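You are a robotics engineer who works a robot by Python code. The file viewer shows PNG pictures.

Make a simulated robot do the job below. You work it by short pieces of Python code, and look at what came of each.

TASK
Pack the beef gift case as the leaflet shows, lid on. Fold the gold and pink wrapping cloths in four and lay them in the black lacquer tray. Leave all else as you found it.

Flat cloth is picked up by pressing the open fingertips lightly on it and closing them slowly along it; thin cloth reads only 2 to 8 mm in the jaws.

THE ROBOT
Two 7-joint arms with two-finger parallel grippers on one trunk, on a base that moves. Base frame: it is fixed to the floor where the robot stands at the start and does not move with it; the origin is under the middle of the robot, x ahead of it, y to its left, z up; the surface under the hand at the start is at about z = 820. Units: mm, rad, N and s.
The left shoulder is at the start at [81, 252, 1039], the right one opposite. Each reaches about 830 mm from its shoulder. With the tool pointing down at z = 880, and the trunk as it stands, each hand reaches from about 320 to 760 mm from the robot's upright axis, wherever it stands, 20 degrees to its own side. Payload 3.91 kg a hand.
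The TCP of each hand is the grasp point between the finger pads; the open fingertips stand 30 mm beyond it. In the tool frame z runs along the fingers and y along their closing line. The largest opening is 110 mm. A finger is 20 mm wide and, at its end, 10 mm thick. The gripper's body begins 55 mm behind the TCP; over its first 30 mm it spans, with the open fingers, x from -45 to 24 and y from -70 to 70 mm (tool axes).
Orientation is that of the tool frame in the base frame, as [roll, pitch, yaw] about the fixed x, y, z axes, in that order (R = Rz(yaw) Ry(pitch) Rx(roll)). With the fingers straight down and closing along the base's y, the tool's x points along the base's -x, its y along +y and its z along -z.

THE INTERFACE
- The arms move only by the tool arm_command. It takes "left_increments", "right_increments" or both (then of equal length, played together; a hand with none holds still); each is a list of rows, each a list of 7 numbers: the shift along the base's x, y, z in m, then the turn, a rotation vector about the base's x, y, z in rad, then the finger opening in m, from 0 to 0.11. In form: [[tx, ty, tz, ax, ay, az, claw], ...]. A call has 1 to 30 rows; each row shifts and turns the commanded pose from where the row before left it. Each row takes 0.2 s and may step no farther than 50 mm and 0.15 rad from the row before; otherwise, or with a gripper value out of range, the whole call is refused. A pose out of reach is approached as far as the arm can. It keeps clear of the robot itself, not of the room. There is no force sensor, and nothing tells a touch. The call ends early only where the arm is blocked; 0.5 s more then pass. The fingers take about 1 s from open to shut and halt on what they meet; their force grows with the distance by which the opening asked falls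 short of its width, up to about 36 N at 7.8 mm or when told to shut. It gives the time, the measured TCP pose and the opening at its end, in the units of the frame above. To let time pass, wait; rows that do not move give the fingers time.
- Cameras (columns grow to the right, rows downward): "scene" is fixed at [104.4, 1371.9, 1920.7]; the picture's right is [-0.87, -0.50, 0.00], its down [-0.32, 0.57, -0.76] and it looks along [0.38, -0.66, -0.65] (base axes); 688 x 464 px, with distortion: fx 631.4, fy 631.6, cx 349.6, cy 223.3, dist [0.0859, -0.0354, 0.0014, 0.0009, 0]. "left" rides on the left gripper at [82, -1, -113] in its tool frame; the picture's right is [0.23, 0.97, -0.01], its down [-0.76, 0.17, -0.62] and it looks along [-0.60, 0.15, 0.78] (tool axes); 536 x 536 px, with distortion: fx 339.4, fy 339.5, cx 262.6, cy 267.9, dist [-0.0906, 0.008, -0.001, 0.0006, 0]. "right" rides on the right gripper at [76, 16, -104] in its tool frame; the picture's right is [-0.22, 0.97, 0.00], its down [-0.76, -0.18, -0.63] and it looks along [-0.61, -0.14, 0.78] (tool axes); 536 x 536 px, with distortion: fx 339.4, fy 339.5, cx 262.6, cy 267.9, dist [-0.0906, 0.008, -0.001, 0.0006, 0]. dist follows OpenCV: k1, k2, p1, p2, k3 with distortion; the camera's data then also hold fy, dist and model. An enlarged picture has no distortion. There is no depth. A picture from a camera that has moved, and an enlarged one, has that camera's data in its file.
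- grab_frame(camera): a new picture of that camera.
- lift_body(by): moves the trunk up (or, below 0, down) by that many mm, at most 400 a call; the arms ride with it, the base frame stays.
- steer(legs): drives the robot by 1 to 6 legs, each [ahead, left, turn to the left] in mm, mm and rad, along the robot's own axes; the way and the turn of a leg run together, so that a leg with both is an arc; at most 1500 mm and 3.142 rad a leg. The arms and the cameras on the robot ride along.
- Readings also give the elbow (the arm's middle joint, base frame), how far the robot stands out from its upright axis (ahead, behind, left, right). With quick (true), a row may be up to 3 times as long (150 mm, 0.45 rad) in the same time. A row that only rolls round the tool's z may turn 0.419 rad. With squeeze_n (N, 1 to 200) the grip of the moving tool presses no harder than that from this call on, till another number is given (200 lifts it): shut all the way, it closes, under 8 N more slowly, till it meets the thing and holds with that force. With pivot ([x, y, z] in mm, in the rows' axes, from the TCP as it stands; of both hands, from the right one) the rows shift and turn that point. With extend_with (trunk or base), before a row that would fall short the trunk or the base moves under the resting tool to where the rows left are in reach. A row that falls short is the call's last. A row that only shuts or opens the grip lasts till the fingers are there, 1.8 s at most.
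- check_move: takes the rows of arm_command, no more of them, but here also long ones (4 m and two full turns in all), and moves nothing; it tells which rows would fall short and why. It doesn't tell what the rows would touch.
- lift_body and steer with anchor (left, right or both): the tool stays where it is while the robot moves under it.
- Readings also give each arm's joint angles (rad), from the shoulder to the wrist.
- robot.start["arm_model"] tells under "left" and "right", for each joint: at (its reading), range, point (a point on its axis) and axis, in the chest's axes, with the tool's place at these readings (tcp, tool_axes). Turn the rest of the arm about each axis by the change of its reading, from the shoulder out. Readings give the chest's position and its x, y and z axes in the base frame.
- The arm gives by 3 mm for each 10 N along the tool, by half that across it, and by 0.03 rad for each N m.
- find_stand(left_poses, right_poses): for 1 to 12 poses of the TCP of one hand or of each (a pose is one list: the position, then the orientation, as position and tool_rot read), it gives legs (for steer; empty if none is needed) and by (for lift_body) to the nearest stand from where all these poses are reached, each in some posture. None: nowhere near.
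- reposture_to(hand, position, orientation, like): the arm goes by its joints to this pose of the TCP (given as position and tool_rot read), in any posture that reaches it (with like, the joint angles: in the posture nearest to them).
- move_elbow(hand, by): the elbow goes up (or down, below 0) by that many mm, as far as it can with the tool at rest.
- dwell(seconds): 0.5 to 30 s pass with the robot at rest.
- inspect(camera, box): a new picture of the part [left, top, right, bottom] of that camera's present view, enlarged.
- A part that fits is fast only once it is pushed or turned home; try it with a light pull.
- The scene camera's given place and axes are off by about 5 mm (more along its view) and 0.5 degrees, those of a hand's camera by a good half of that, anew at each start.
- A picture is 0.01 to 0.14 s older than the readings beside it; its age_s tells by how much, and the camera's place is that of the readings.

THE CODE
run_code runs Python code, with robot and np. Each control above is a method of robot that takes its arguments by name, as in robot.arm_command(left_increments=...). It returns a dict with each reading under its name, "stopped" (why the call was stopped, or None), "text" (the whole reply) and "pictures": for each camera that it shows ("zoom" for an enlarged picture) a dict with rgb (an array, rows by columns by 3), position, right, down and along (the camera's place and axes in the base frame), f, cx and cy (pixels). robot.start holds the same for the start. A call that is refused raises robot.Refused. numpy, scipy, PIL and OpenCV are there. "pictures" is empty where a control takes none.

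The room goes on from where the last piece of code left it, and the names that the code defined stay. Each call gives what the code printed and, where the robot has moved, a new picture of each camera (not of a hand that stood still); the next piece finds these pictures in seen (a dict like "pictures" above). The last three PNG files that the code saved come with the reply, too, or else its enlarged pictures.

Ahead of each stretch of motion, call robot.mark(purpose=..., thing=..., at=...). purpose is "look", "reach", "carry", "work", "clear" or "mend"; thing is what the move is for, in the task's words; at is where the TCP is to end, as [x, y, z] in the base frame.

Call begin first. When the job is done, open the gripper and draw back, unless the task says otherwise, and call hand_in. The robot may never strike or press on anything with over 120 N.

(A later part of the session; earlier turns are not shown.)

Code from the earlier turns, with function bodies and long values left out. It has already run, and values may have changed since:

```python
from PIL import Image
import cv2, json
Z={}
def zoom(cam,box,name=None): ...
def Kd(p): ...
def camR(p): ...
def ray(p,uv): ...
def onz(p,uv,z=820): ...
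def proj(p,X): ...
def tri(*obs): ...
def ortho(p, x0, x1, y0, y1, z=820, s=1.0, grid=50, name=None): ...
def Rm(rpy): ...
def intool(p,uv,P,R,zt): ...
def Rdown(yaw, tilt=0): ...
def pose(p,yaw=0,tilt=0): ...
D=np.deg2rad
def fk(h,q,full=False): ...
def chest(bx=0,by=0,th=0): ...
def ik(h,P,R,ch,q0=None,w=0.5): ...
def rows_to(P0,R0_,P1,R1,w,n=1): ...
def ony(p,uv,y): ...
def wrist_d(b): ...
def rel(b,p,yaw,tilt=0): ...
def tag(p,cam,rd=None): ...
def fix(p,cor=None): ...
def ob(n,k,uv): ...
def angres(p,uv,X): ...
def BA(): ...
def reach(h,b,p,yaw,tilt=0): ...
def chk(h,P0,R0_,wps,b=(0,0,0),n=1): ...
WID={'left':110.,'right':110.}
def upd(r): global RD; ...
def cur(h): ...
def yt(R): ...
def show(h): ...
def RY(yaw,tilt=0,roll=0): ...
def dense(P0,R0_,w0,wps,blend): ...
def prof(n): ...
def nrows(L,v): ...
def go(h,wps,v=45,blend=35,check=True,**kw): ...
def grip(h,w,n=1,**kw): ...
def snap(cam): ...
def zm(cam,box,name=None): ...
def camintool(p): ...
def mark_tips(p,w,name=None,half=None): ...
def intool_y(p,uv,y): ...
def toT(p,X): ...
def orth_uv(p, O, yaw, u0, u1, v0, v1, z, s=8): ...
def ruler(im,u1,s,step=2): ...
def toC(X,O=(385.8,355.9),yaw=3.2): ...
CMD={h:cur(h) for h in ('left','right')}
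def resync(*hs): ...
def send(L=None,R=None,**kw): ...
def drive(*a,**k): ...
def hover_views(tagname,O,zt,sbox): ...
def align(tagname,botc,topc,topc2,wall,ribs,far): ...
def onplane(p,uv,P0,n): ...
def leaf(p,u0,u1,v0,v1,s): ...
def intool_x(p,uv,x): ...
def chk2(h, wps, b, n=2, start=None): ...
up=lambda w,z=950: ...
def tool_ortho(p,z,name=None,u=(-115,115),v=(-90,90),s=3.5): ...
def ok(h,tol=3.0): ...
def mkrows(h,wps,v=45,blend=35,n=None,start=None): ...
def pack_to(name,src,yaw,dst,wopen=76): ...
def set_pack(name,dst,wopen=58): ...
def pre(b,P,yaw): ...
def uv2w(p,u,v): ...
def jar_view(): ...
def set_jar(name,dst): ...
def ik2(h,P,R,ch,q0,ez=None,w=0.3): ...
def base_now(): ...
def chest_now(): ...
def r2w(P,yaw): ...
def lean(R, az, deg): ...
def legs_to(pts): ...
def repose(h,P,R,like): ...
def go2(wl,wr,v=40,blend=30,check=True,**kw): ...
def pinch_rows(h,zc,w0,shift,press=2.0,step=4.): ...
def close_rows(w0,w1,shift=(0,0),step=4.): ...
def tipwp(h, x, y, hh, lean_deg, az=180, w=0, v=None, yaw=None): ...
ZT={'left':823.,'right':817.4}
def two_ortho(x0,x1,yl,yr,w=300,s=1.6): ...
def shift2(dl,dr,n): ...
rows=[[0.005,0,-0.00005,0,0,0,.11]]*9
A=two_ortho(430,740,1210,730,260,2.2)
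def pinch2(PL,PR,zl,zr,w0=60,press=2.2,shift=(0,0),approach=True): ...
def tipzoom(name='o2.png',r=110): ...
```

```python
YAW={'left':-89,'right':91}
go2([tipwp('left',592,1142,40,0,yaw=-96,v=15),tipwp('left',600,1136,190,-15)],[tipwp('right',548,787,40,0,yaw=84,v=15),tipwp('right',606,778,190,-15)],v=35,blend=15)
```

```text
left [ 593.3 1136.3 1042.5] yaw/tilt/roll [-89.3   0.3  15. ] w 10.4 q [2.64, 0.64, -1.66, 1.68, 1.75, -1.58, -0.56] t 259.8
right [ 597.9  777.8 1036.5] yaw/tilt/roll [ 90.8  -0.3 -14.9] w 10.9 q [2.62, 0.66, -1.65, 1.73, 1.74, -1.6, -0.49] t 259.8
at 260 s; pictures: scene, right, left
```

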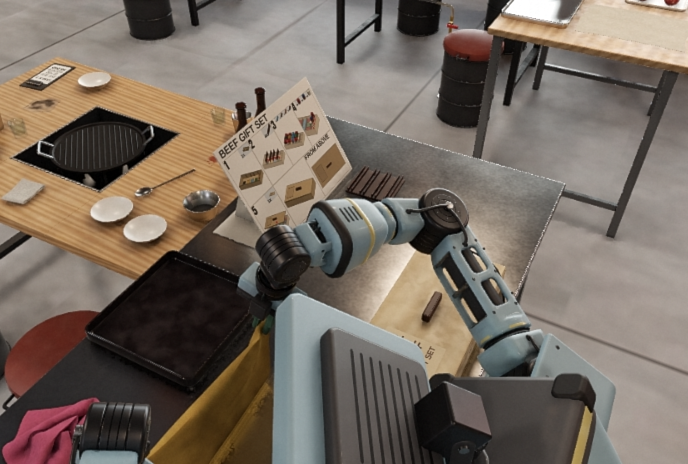

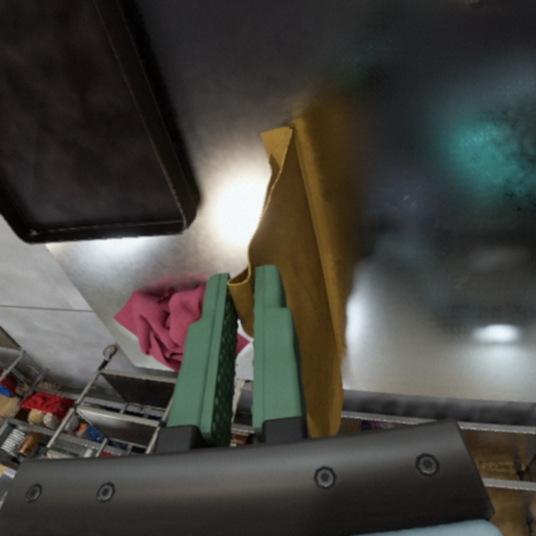

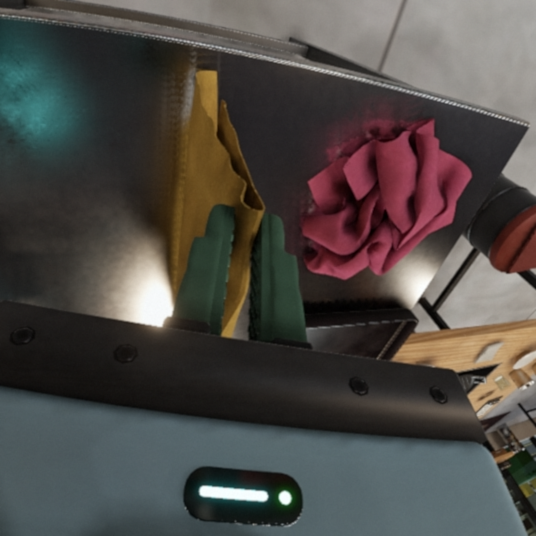

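```python
a=zm('left',[130,40,330,290],'hg_l');b=zm('right',[180,90,400,340],'hg_r');z=zm('scene',[130,300,300,464],'hg_s')
PINKV=[snap('left'),snap('right'),zm('left',[280,95,490,305]),zm('right',[100,255,260,385])]
Image.fromarray(np.hstack([a['rgb'],b['rgb']])).save('o.png');Image.fromarray(z['rgb']).save('o2.png');Image.fromarray(np.hstack([PINKV[2]['rgb'],PINKV[3]['rgb']])).save('o3.png')
```

```text
at 261 s; pictures: o.png, o2.png, o3.png
```

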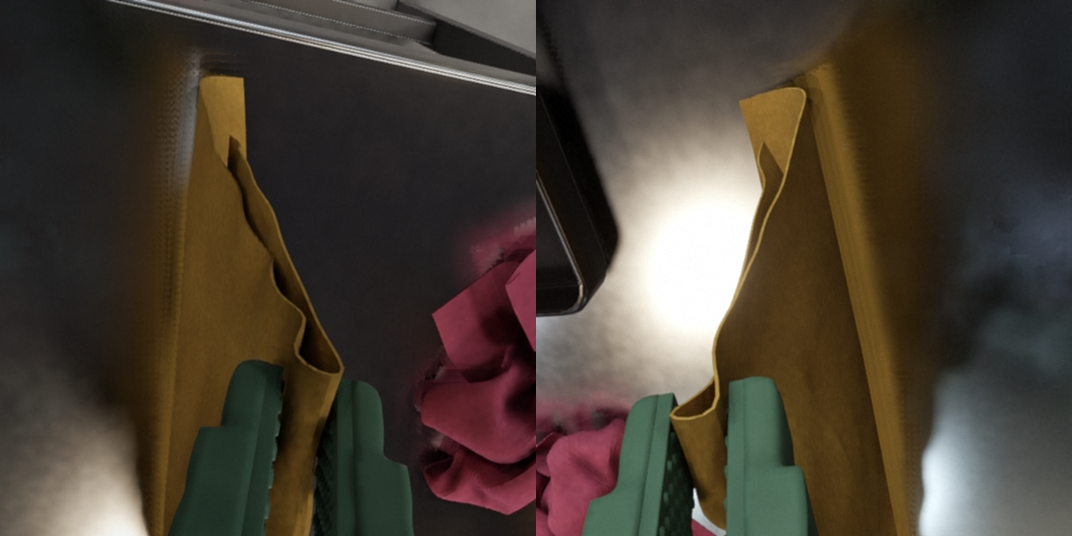

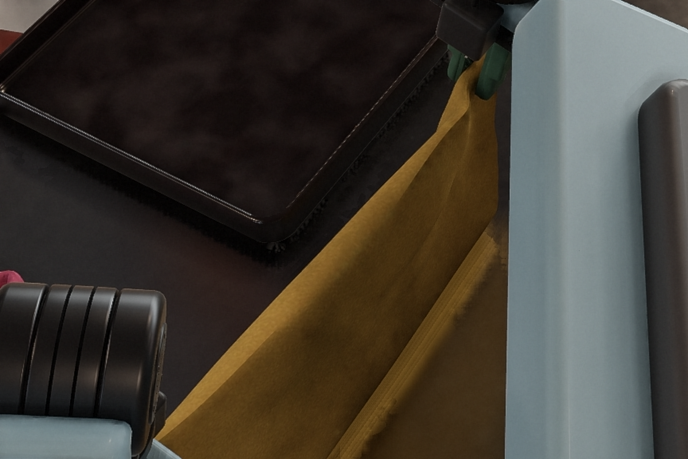

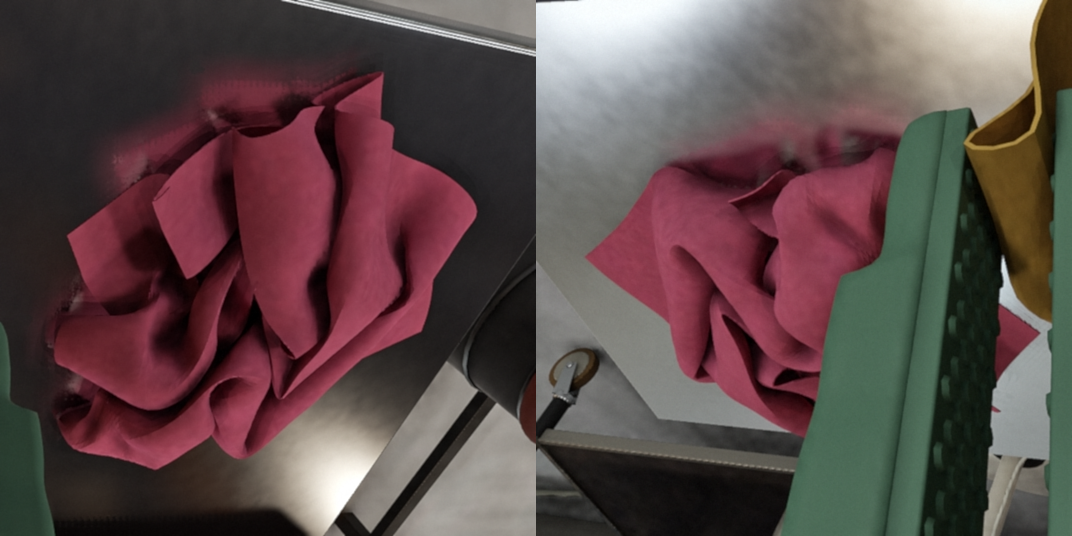

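```python
eL=onz(fix(Z['hg_l']),(243,78),823);eR=onz(fix(Z['hg_r']),(740-536,100),818);print(eL,eR,onz(fix(Z['hg_l']),(201,78),826),onz(fix(Z['hg_r']),(803-536,90),821))
go2([tipwp('left',500,1136,92,-12),tipwp('left',410,1136,8,0)],[tipwp('right',506,778,92,-12),tipwp('right',418,778,8,0)],v=22,blend=20)
A=two_ortho(380,700,1200,720,260,2.0);Image.fromarray(A).save('o.png')
```

```text
[ 611.6 1168.5  823. ] [646.5 762.5 818. ] [ 594.8 1165.6  826. ] [617.9 761.1 821. ]
left [ 411.4 1135.8  861.3] yaw/tilt/roll [-88.9  -0.1  -0.3] w 10.4 q [2.43, 0.85, -1.83, 2.35, 1.67, -1.41, -0.12] t 264.0
right [417.7 777.1 854.4] yaw/tilt/roll [91.1 -0.   0.2] w 10.9 q [2.4, 0.82, -1.81, 2.37, 1.64, -1.41, -0.03] t 264.0
at 264 s; pictures: scene, right, left, o.png
```

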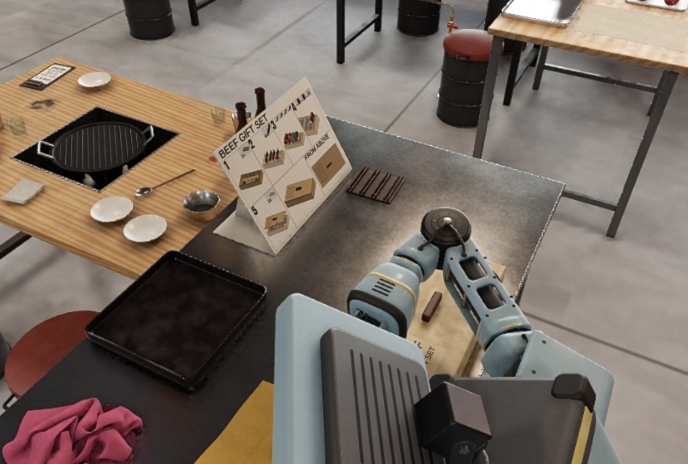

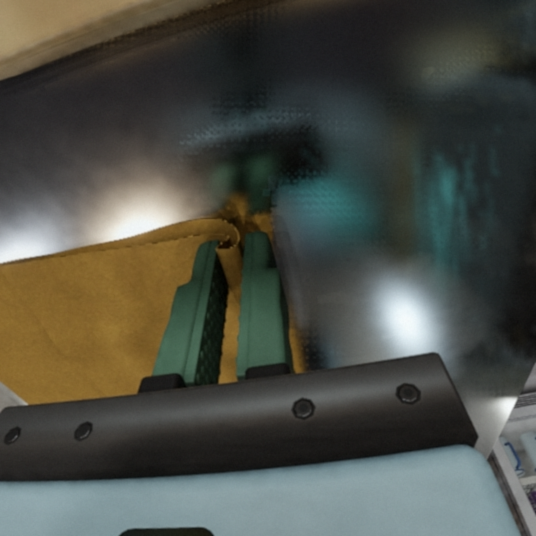

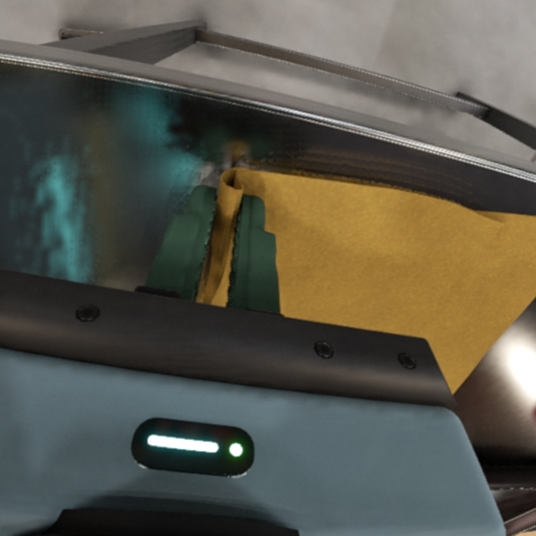

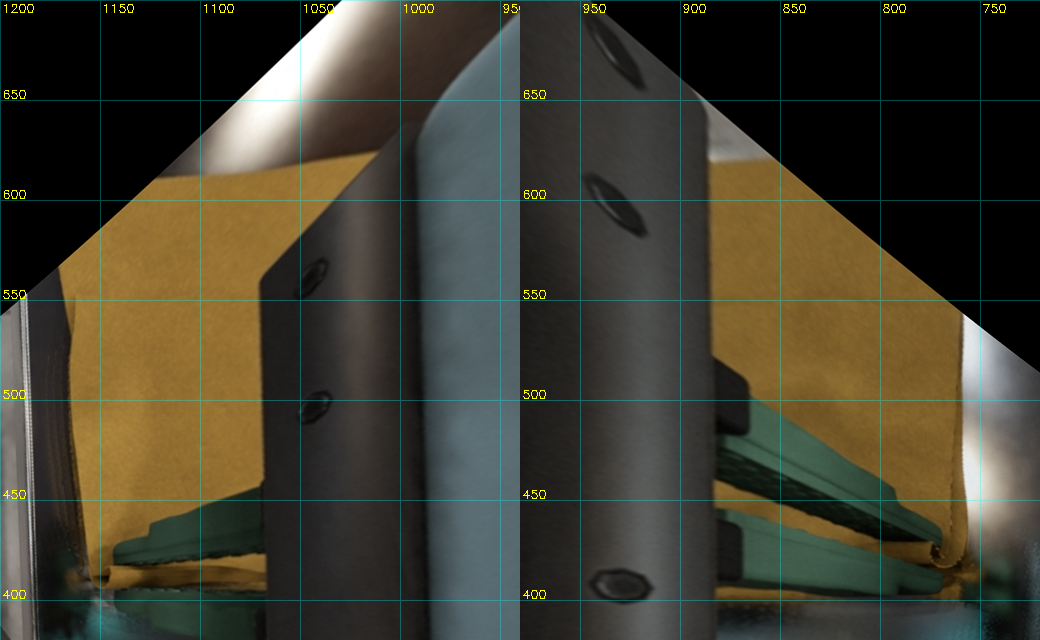

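```python
go2([tipwp('left',410,1136,12,0,w=34,v=3),tipwp('left',410,1138,50,0,w=45,v=25),tipwp('left',520,1145,80,0,w=62)],[tipwp('right',418,778,12,0,w=34,v=3),tipwp('right',418,778,50,0,w=45,v=25),tipwp('right',535,780,80,0,w=62)],v=35,blend=12)
def enh(im,k=2.5):
    g=im.astype('f');b=cv2.GaussianBlur(g,(0,0),12);return np.clip(b+(cv2.GaussianBlur(g,(0,0),1.0)-b)*k,0,255).astype('uint8')
A=two_ortho(380,680,1210,720,250,2.4);Image.fromarray(enh(A)).save('o.png')
```

```text
left [ 521.1 1145.2  933.4] yaw/tilt/roll [-89.   -0.1  -0.3] w 62.4 q [2.5, 0.74, -1.75, 1.91, 1.83, -1.54, -0.45] t 266.5
right [535.1 779.5 926.3] yaw/tilt/roll [91.1 -0.1  0.2] w 62.2 q [2.46, 0.72, -1.72, 1.91, 1.81, -1.54, -0.38] t 266.5
at 267 s; pictures: scene, right, left, o.png
```

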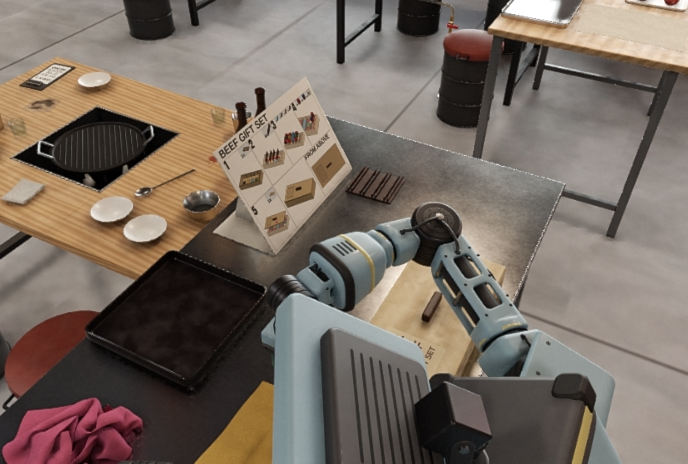

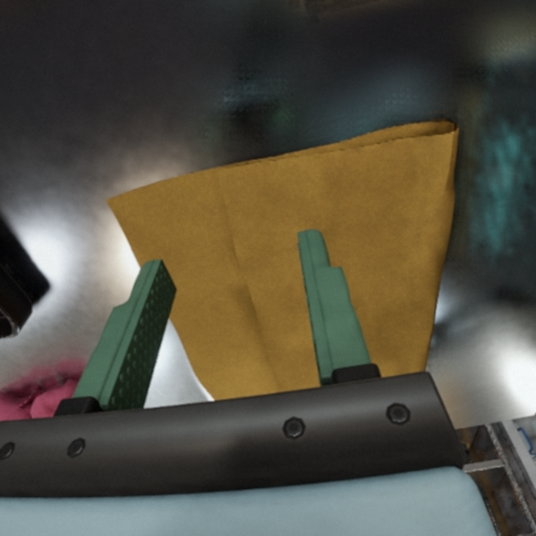

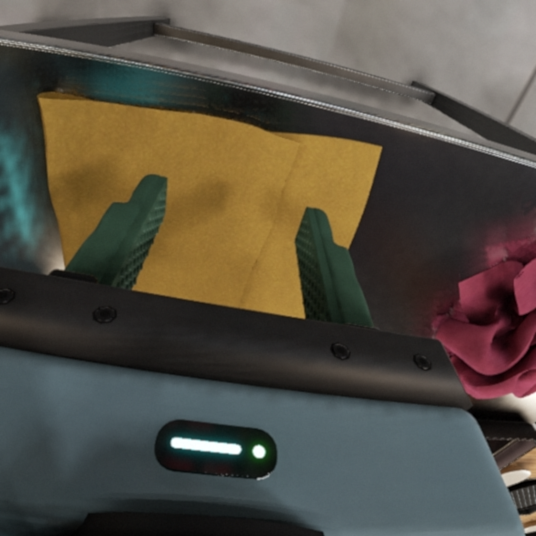

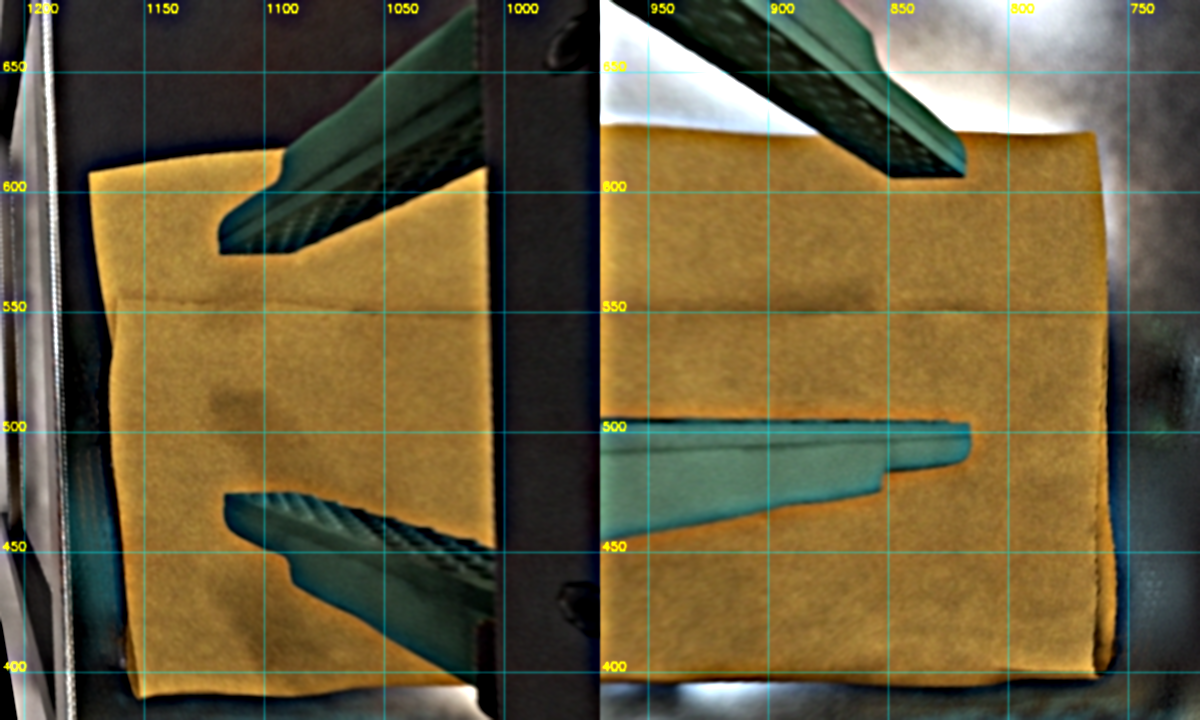

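```python
robot.mark(purpose='mend',thing='gold cloth',at=[560,1142,853])
dv=np.array([np.cos(D(6)),np.sin(D(6))]);wL,wR=68,88
PL=np.array([544,1141.])-dv*wL/2;PR=np.array([541,784.])-dv*wR/2
go2([([*PL,876],RY(-84),wL,25),([*PL,858],None,wL,10),([*PL,851.5],None,wL,4)],[([*PR,870],RY(96),wR,25),([*PR,851.5],None,wR,10),([*PR,845],None,wR,4)],blend=0)
print(cur('left')[0]-CMD['left'][0],cur('right')[0]-CMD['right'][0])
def stroke(w0,w1,d,n):
    # opening from w0 to w1 while the hand shifts by d (2D)
    return [[d[0]/n/1000,d[1]/n/1000,0,0,0,0,(w0+(w1-w0)*(i+1)/n)/1000] for i in range(n)]
send(L=stroke(wL,14,dv*(wL-14)/2,12),R=stroke(wR,14,dv*(wR-14)/2,12));show('left');show('right')
tipzoom(r=140)
```

```text
left [ 511.6 1137.2  853.8] yaw/tilt/roll [-84.1  -0.3  -0. ] w 68.3 q [2.39, 0.73, -1.85, 1.98, 1.68, -1.4, -0.29] t 268.5
right [496.5 779.2 847.8] yaw/tilt/roll [96.   0.1  0.4] w 88.2 q [2.34, 0.76, -1.8, 2.08, 1.65, -1.42, -0.34] t 268.5
[ 1.4 -0.2  2.3] [-0.7 -0.2  2.8]
left [ 537.1 1139.3  853.7] yaw/tilt/roll [-84.   -0.   -0.2] w 14.3 q [2.37, 0.7, -1.84, 1.87, 1.7, -1.4, -0.37] t 271.4
right [533.1 782.6 847.5] yaw/tilt/roll [96.3  0.1  0.2] w 12.9 q [2.32, 0.71, -1.78, 1.94, 1.65, -1.43, -0.44] t 271.4
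at 271 s; pictures: scene, right, left, o2.png
```

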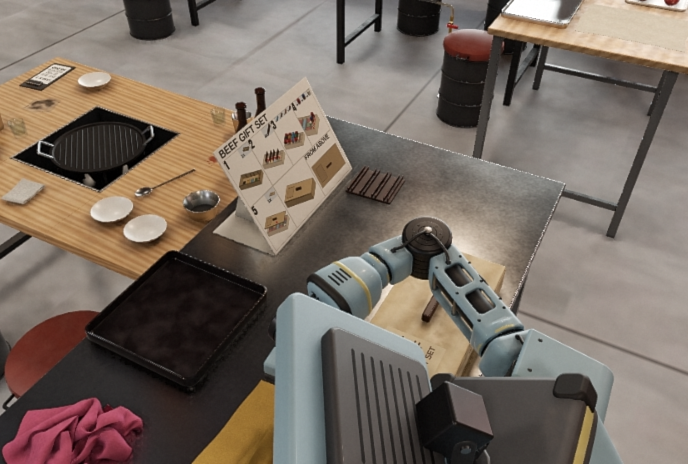

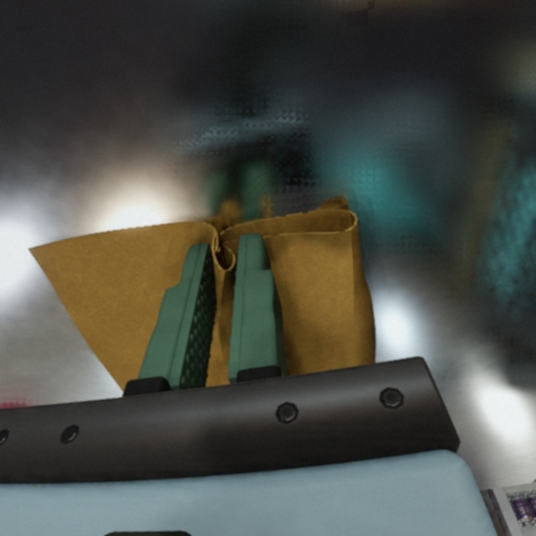

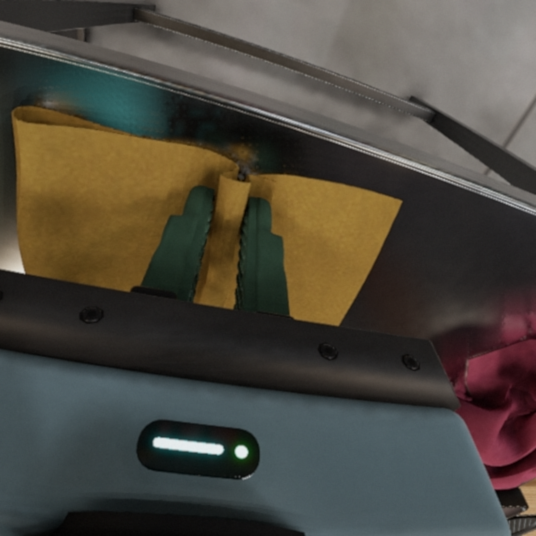

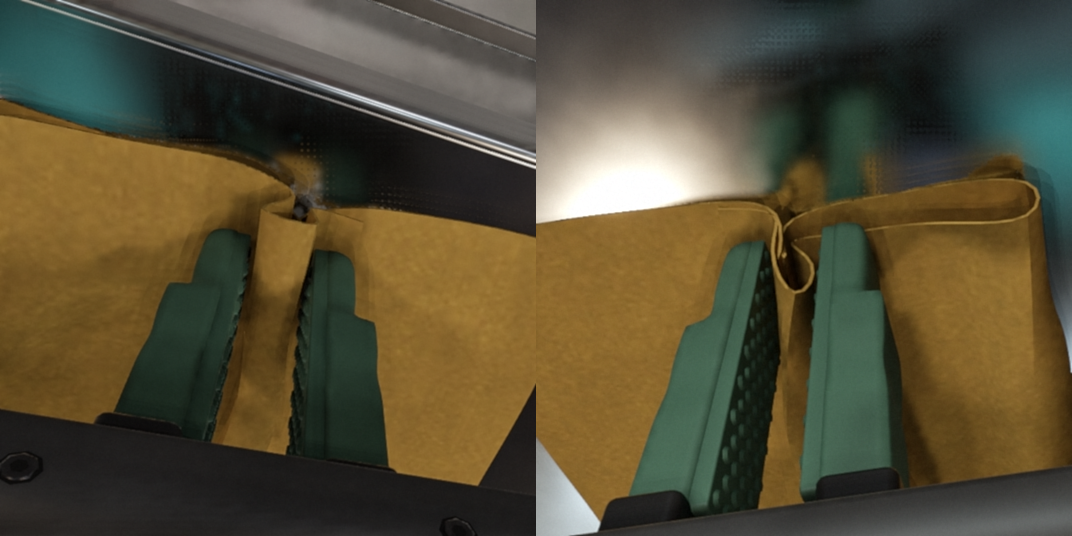

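```python
A=two_ortho(400,660,1210,720,150,3.4);Image.fromarray(enh(A,1.8)).save('o.png')
tipzoom(r=60)
```

```text
at 271 s; pictures: o.png, o2.png
```

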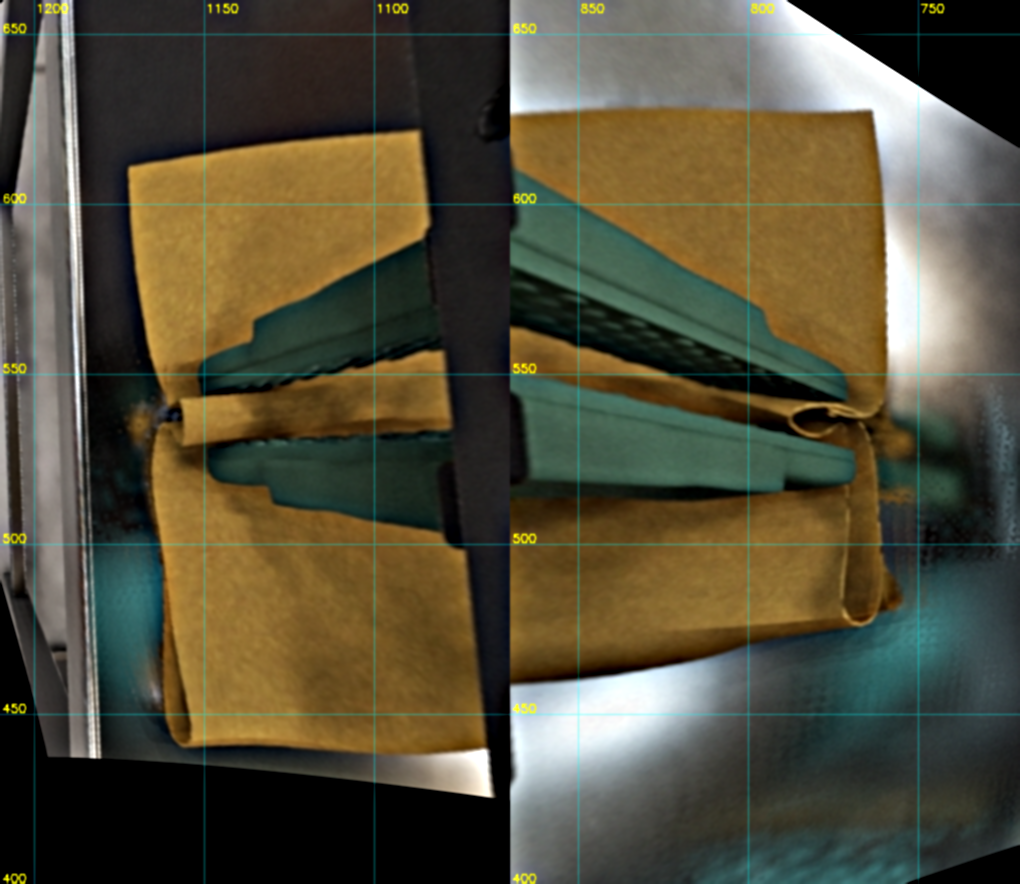

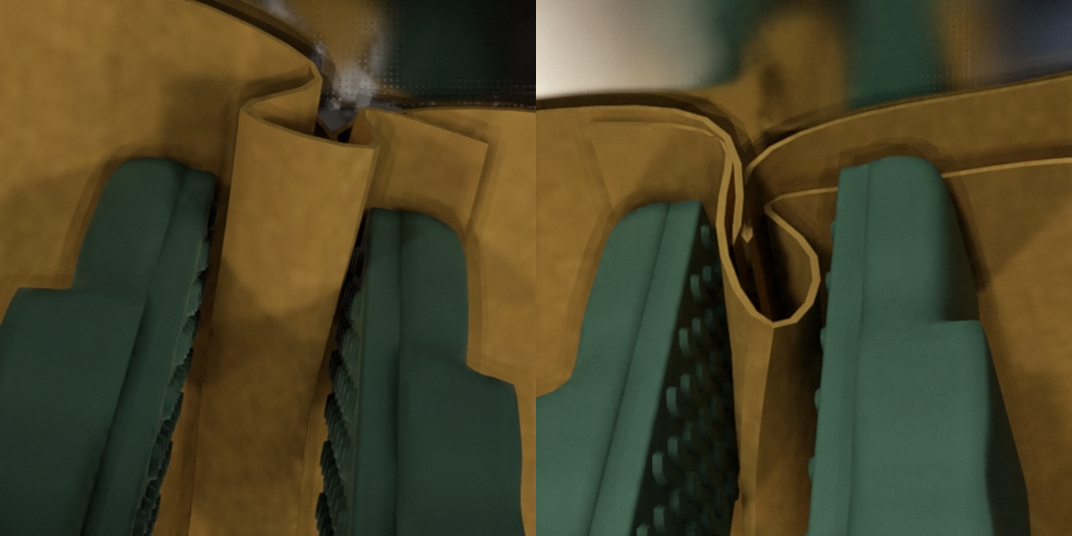

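```python
send(L=stroke(14,wL,-dv*(wL-14)/2,8),R=stroke(14,wR,-dv*(wR-14)/2,8))
go2([([*CMD['left'][0][:2],872],None,wL,14),([572,1148,884],RY(-84),56)],[([*CMD['right'][0][:2],866],None,wR,14),([585,785,878],RY(91),60)],v=22,blend=8)
A=two_ortho(480,660,1210,720,150,3.4);Image.fromarray(enh(A,2)).save('o.png')
```

```text
left [ 572.3 1146.6  884.5] yaw/tilt/roll [-84.   -0.2   0.1] w 55.7 q [2.4, 0.67, -1.8, 1.73, 1.75, -1.47, -0.48] t 275.7
right [585.5 784.3 877.2] yaw/tilt/roll [91.2  0.1  0.2] w 59.9 q [2.36, 0.64, -1.76, 1.72, 1.72, -1.48, -0.49] t 275.7
at 276 s; pictures: scene, right, left, o.png
```

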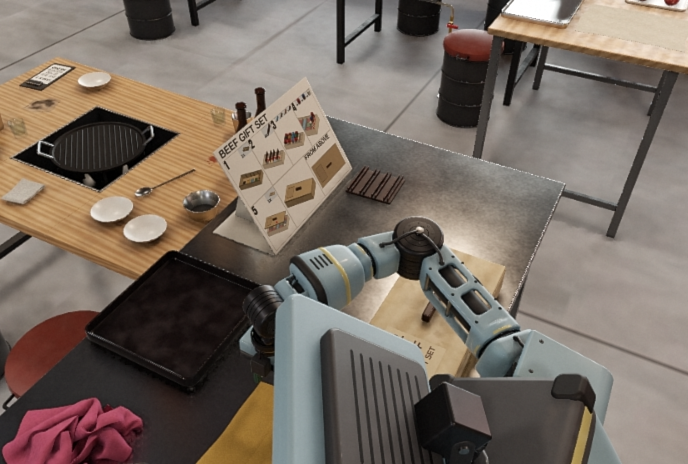

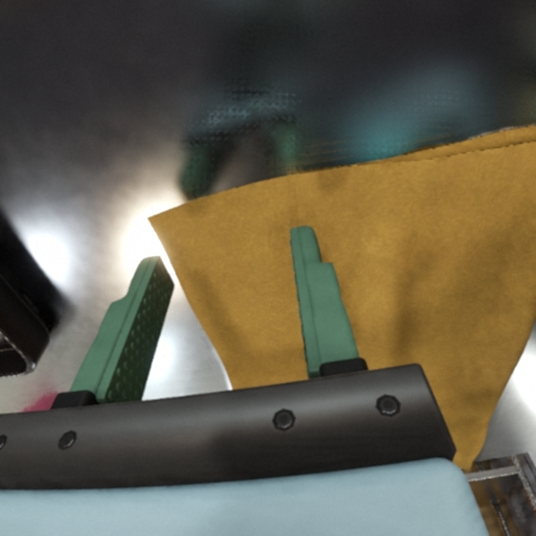

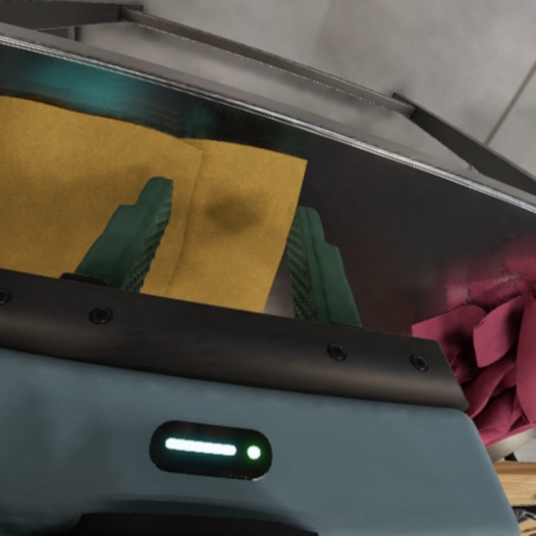

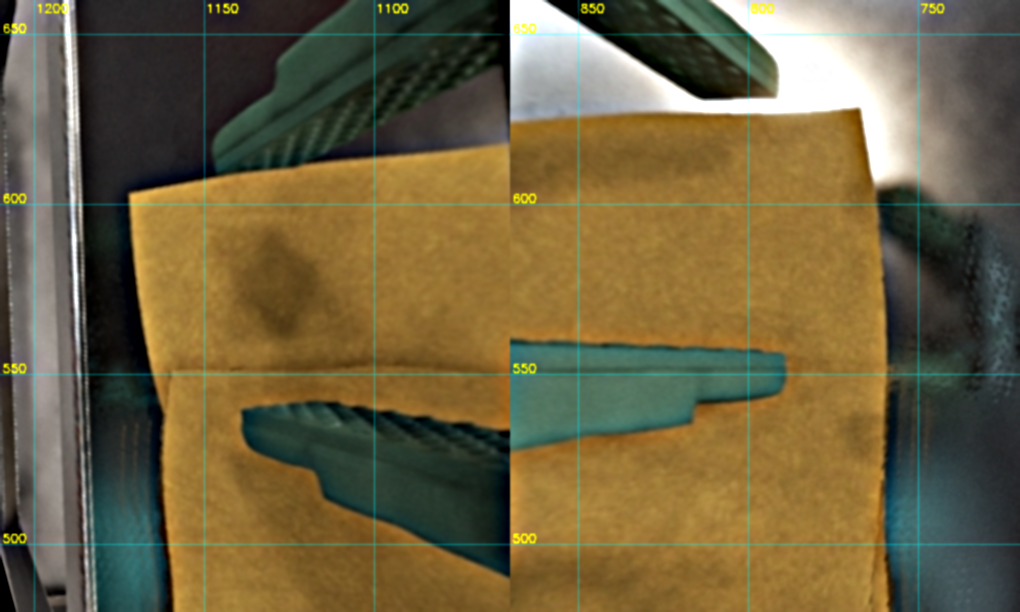

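```python
import inspect as _i
show('left');show('right');print(base_now(),chest_now())
print(CMD,WID)
```

```text
left [ 572.3 1146.6  884.5] yaw/tilt/roll [-84.   -0.2   0.1] w 55.7 q [2.4, 0.67, -1.8, 1.73, 1.75, -1.47, -0.48] t 275.7
right [585.5 784.3 877.2] yaw/tilt/roll [91.2  0.1  0.2] w 59.9 q [2.36, 0.64, -1.76, 1.72, 1.72, -1.48, -0.49] t 275.7
(44.3, 937.3, np.float64(2.0626480624709633)) (array([ 107.5,  940.2, 1050.2]), array([[ 0.8, -0. ,  0.6],
       [ 0. ,  1. ,  0. ],
       [-0.6,  0. ,  0.8]]))
{'left': (array([ 572., 1148.,  884.]), array([[-0.1,  1. , -0. ],
       [ 1. ,  0.1, -0. ],
       [ 0. ,  0. , -1. ]])), 'right': (array([585., 785., 878.]), array([[ 0., -1.,  0.],
       [-1., -0.,  0.],
       [ 0.,  0., -1.]]))} {'left': 56.0, 'right': 60.0}
at 276 s; pictures: none, as the robot has not moved
```

```python
two_ortho(340,700,1130,810)
from PIL import Image
Image.fromarray(snap('left')['rgb']).save('l.png');Image.fromarray(snap('right')['rgb']).save('r.png')
```

```text
at 276 s; pictures: l.png, r.png
```

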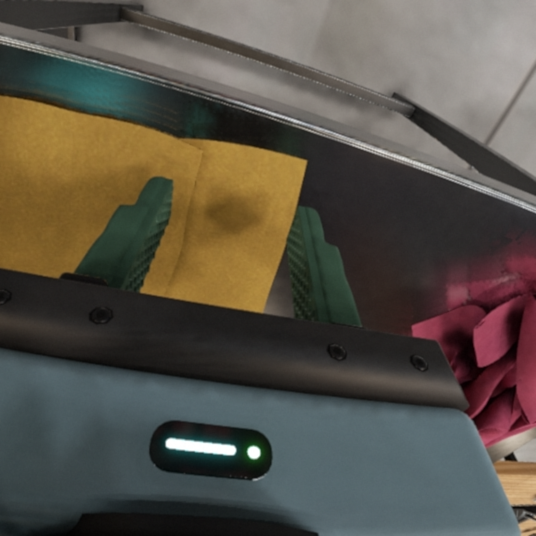

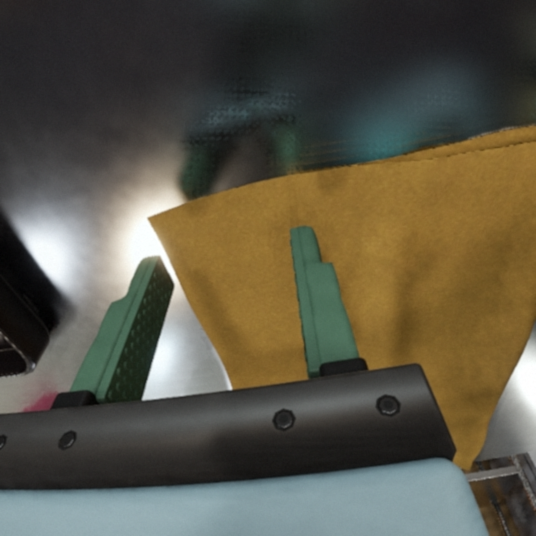

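```python
pl=snap('left');pr=snap('right')
a=ortho(fix(pl),340,700,900,1220,ZT['left']+2,2.0,50);b=ortho(fix(pr),340,700,700,1020,ZT['right']+2,2.0,50)
Image.fromarray(np.hstack([a,b])).save('o.png')
Image.fromarray(np.hstack([enh(a),enh(b)])).save('o2.png')
ps=snap('scene');Image.fromarray(ps['rgb']).resize((1376,928)).save('s.png')
```

```text
at 276 s; pictures: o.png, o2.png, s.png
```

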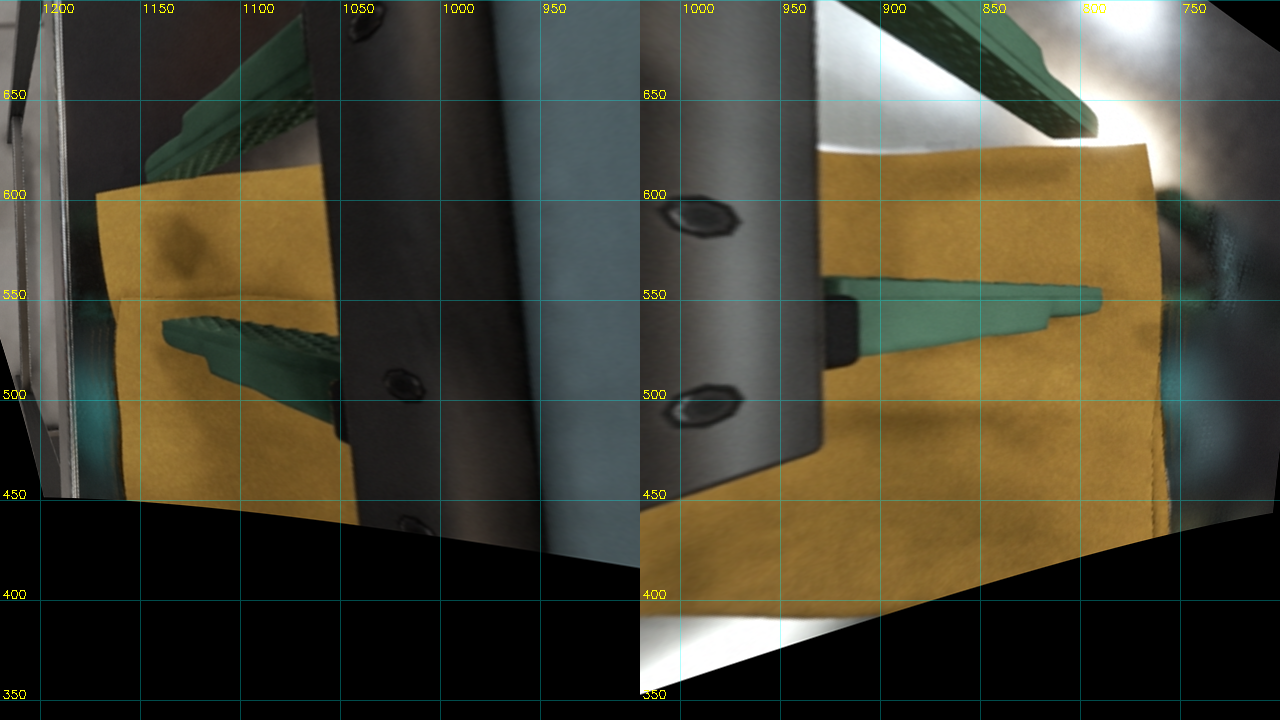

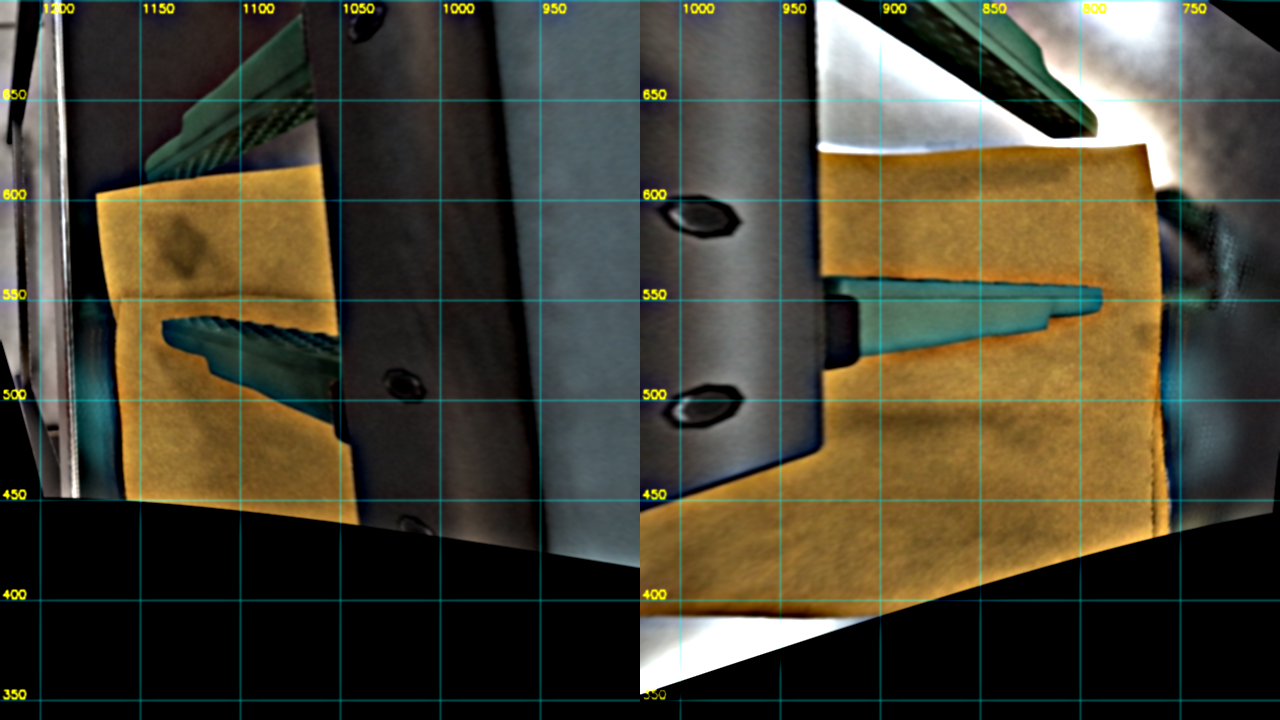

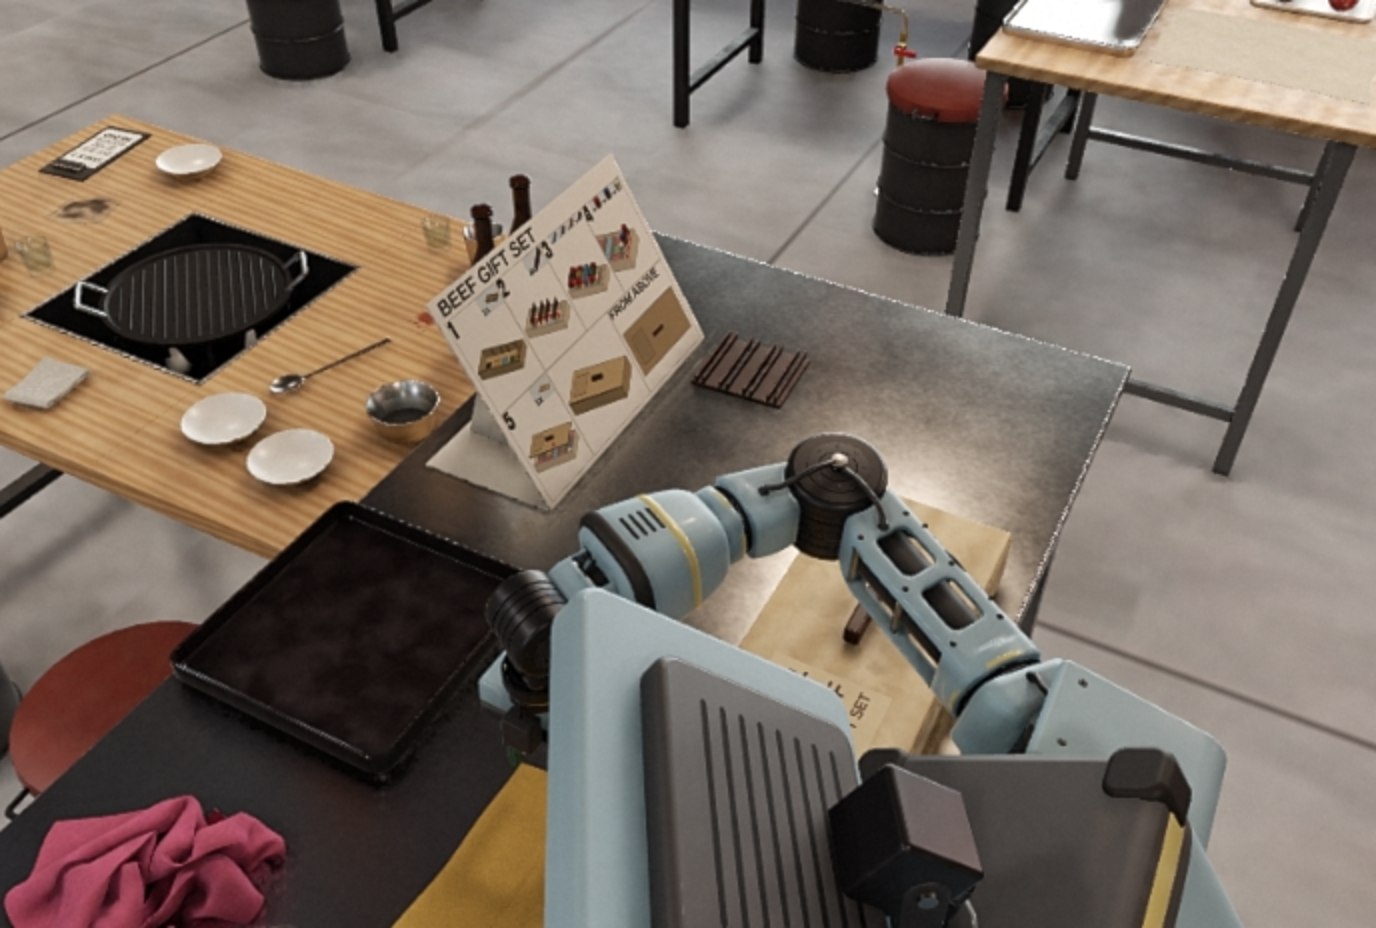

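```python
def closing(w0,n,shift=(0,0)):
    return [[shift[0]/n/1000,shift[1]/n/1000,0,0,0,0,max(0,w0*(1-(i+1)/n))/1000] for i in range(n)]
def pinch3(wl,wr,press=2.3,sl=(0,0),sr=(0,0),n=12):
    a,b=cur('left')[0][2],cur('right')[0][2];el,er=a-CMD['left'][0][2],b-CMD['right'][0][2];print('contact',a,b,'press',round(el,1),round(er,1))
    if min(el,er)<1.0: raise RuntimeError('no touch yet')
    L=[[0,0,(el-press)/1000,0,0,0,wl/1000]]+closing(wl,n,sl)+[[0]*7];R=[[0,0,(er-press)/1000,0,0,0,wr/1000]]+closing(wr,n,sr)+[[0]*7]
    send(L=L,R=R);show('left');show('right')
RL=lean(RY(-86),180,0.7);RR=lean(RY(91),180,0.7)
PL=[577.5,1147];PR=[587,786]
robot.mark(purpose='mend',thing='gold cloth',at=[577,1147,853])
go2([([*PL,859],RL,51,12),([*PL,850.5],RL,51,4)],[([*PR,853.5],RR,60,12),([*PR,844.8],RR,60,4)],blend=0)
print(cur('left')[0]-CMD['left'][0],cur('right')[0]-CMD['right'][0])
tipzoom('o2.png',120)
```

```text
left [ 577.8 1145.5  853.9] yaw/tilt/roll [-86.1  -0.2  -0.7] w 48.7 q [2.34, 0.65, -1.82, 1.7, 1.71, -1.43, -0.52] t 277.2
right [587.4 785.3 846.8] yaw/tilt/roll [91.2 -0.1  0.8] w 59.6 q [2.31, 0.62, -1.79, 1.7, 1.69, -1.44, -0.5] t 277.2
[ 0.3 -1.5  3.4] [ 0.4 -0.7  2. ]
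at 277 s; pictures: scene, right, left, o2.png
```

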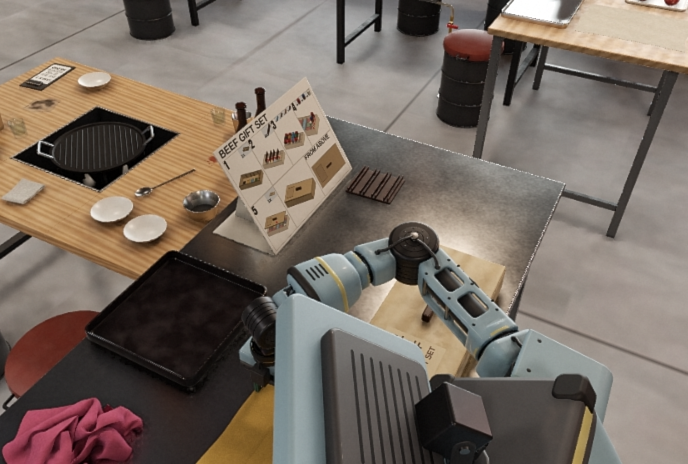

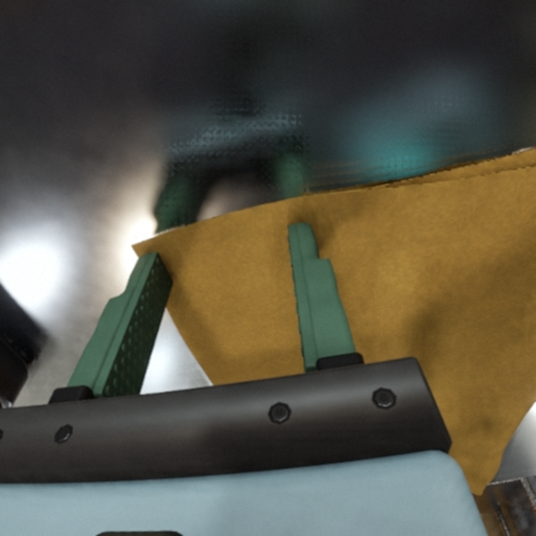

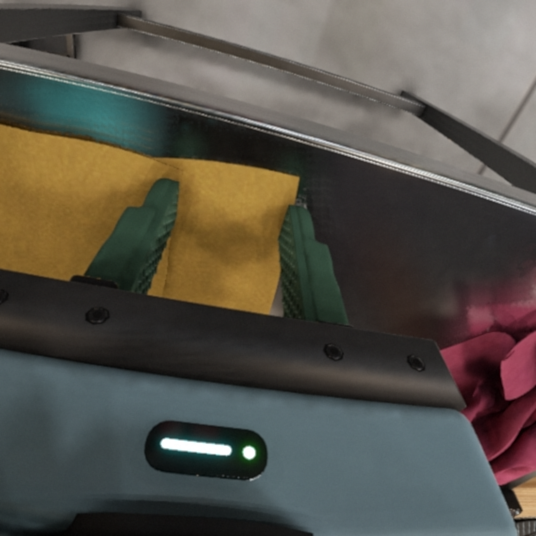

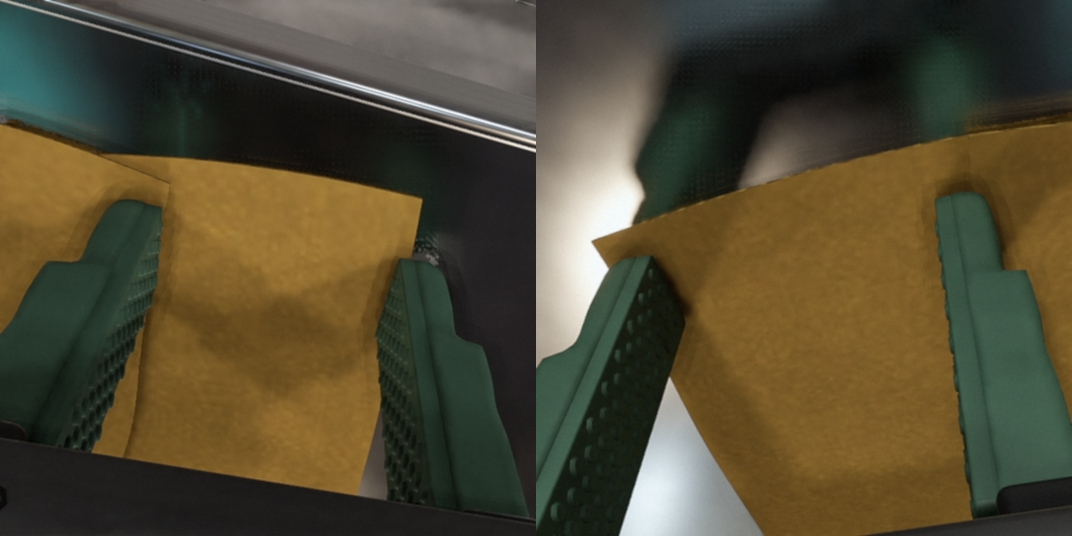

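```python
pinch3(49,60,press=2.3,n=12)
tipzoom('o2.png',120)
```

```text
contact 853.9 846.8 press 3.4 2.0
left [ 577.7 1145.8  854.1] yaw/tilt/roll [-86.   -0.1  -0.6] w 2.0 q [2.34, 0.65, -1.81, 1.7, 1.71, -1.43, -0.52] t 282.1
right [587.3 785.8 846.9] yaw/tilt/roll [91.2 -0.2  0.6] w 2.0 q [2.31, 0.62, -1.79, 1.71, 1.69, -1.44, -0.5] t 282.1
at 282 s; pictures: scene, right, left, o2.png
```

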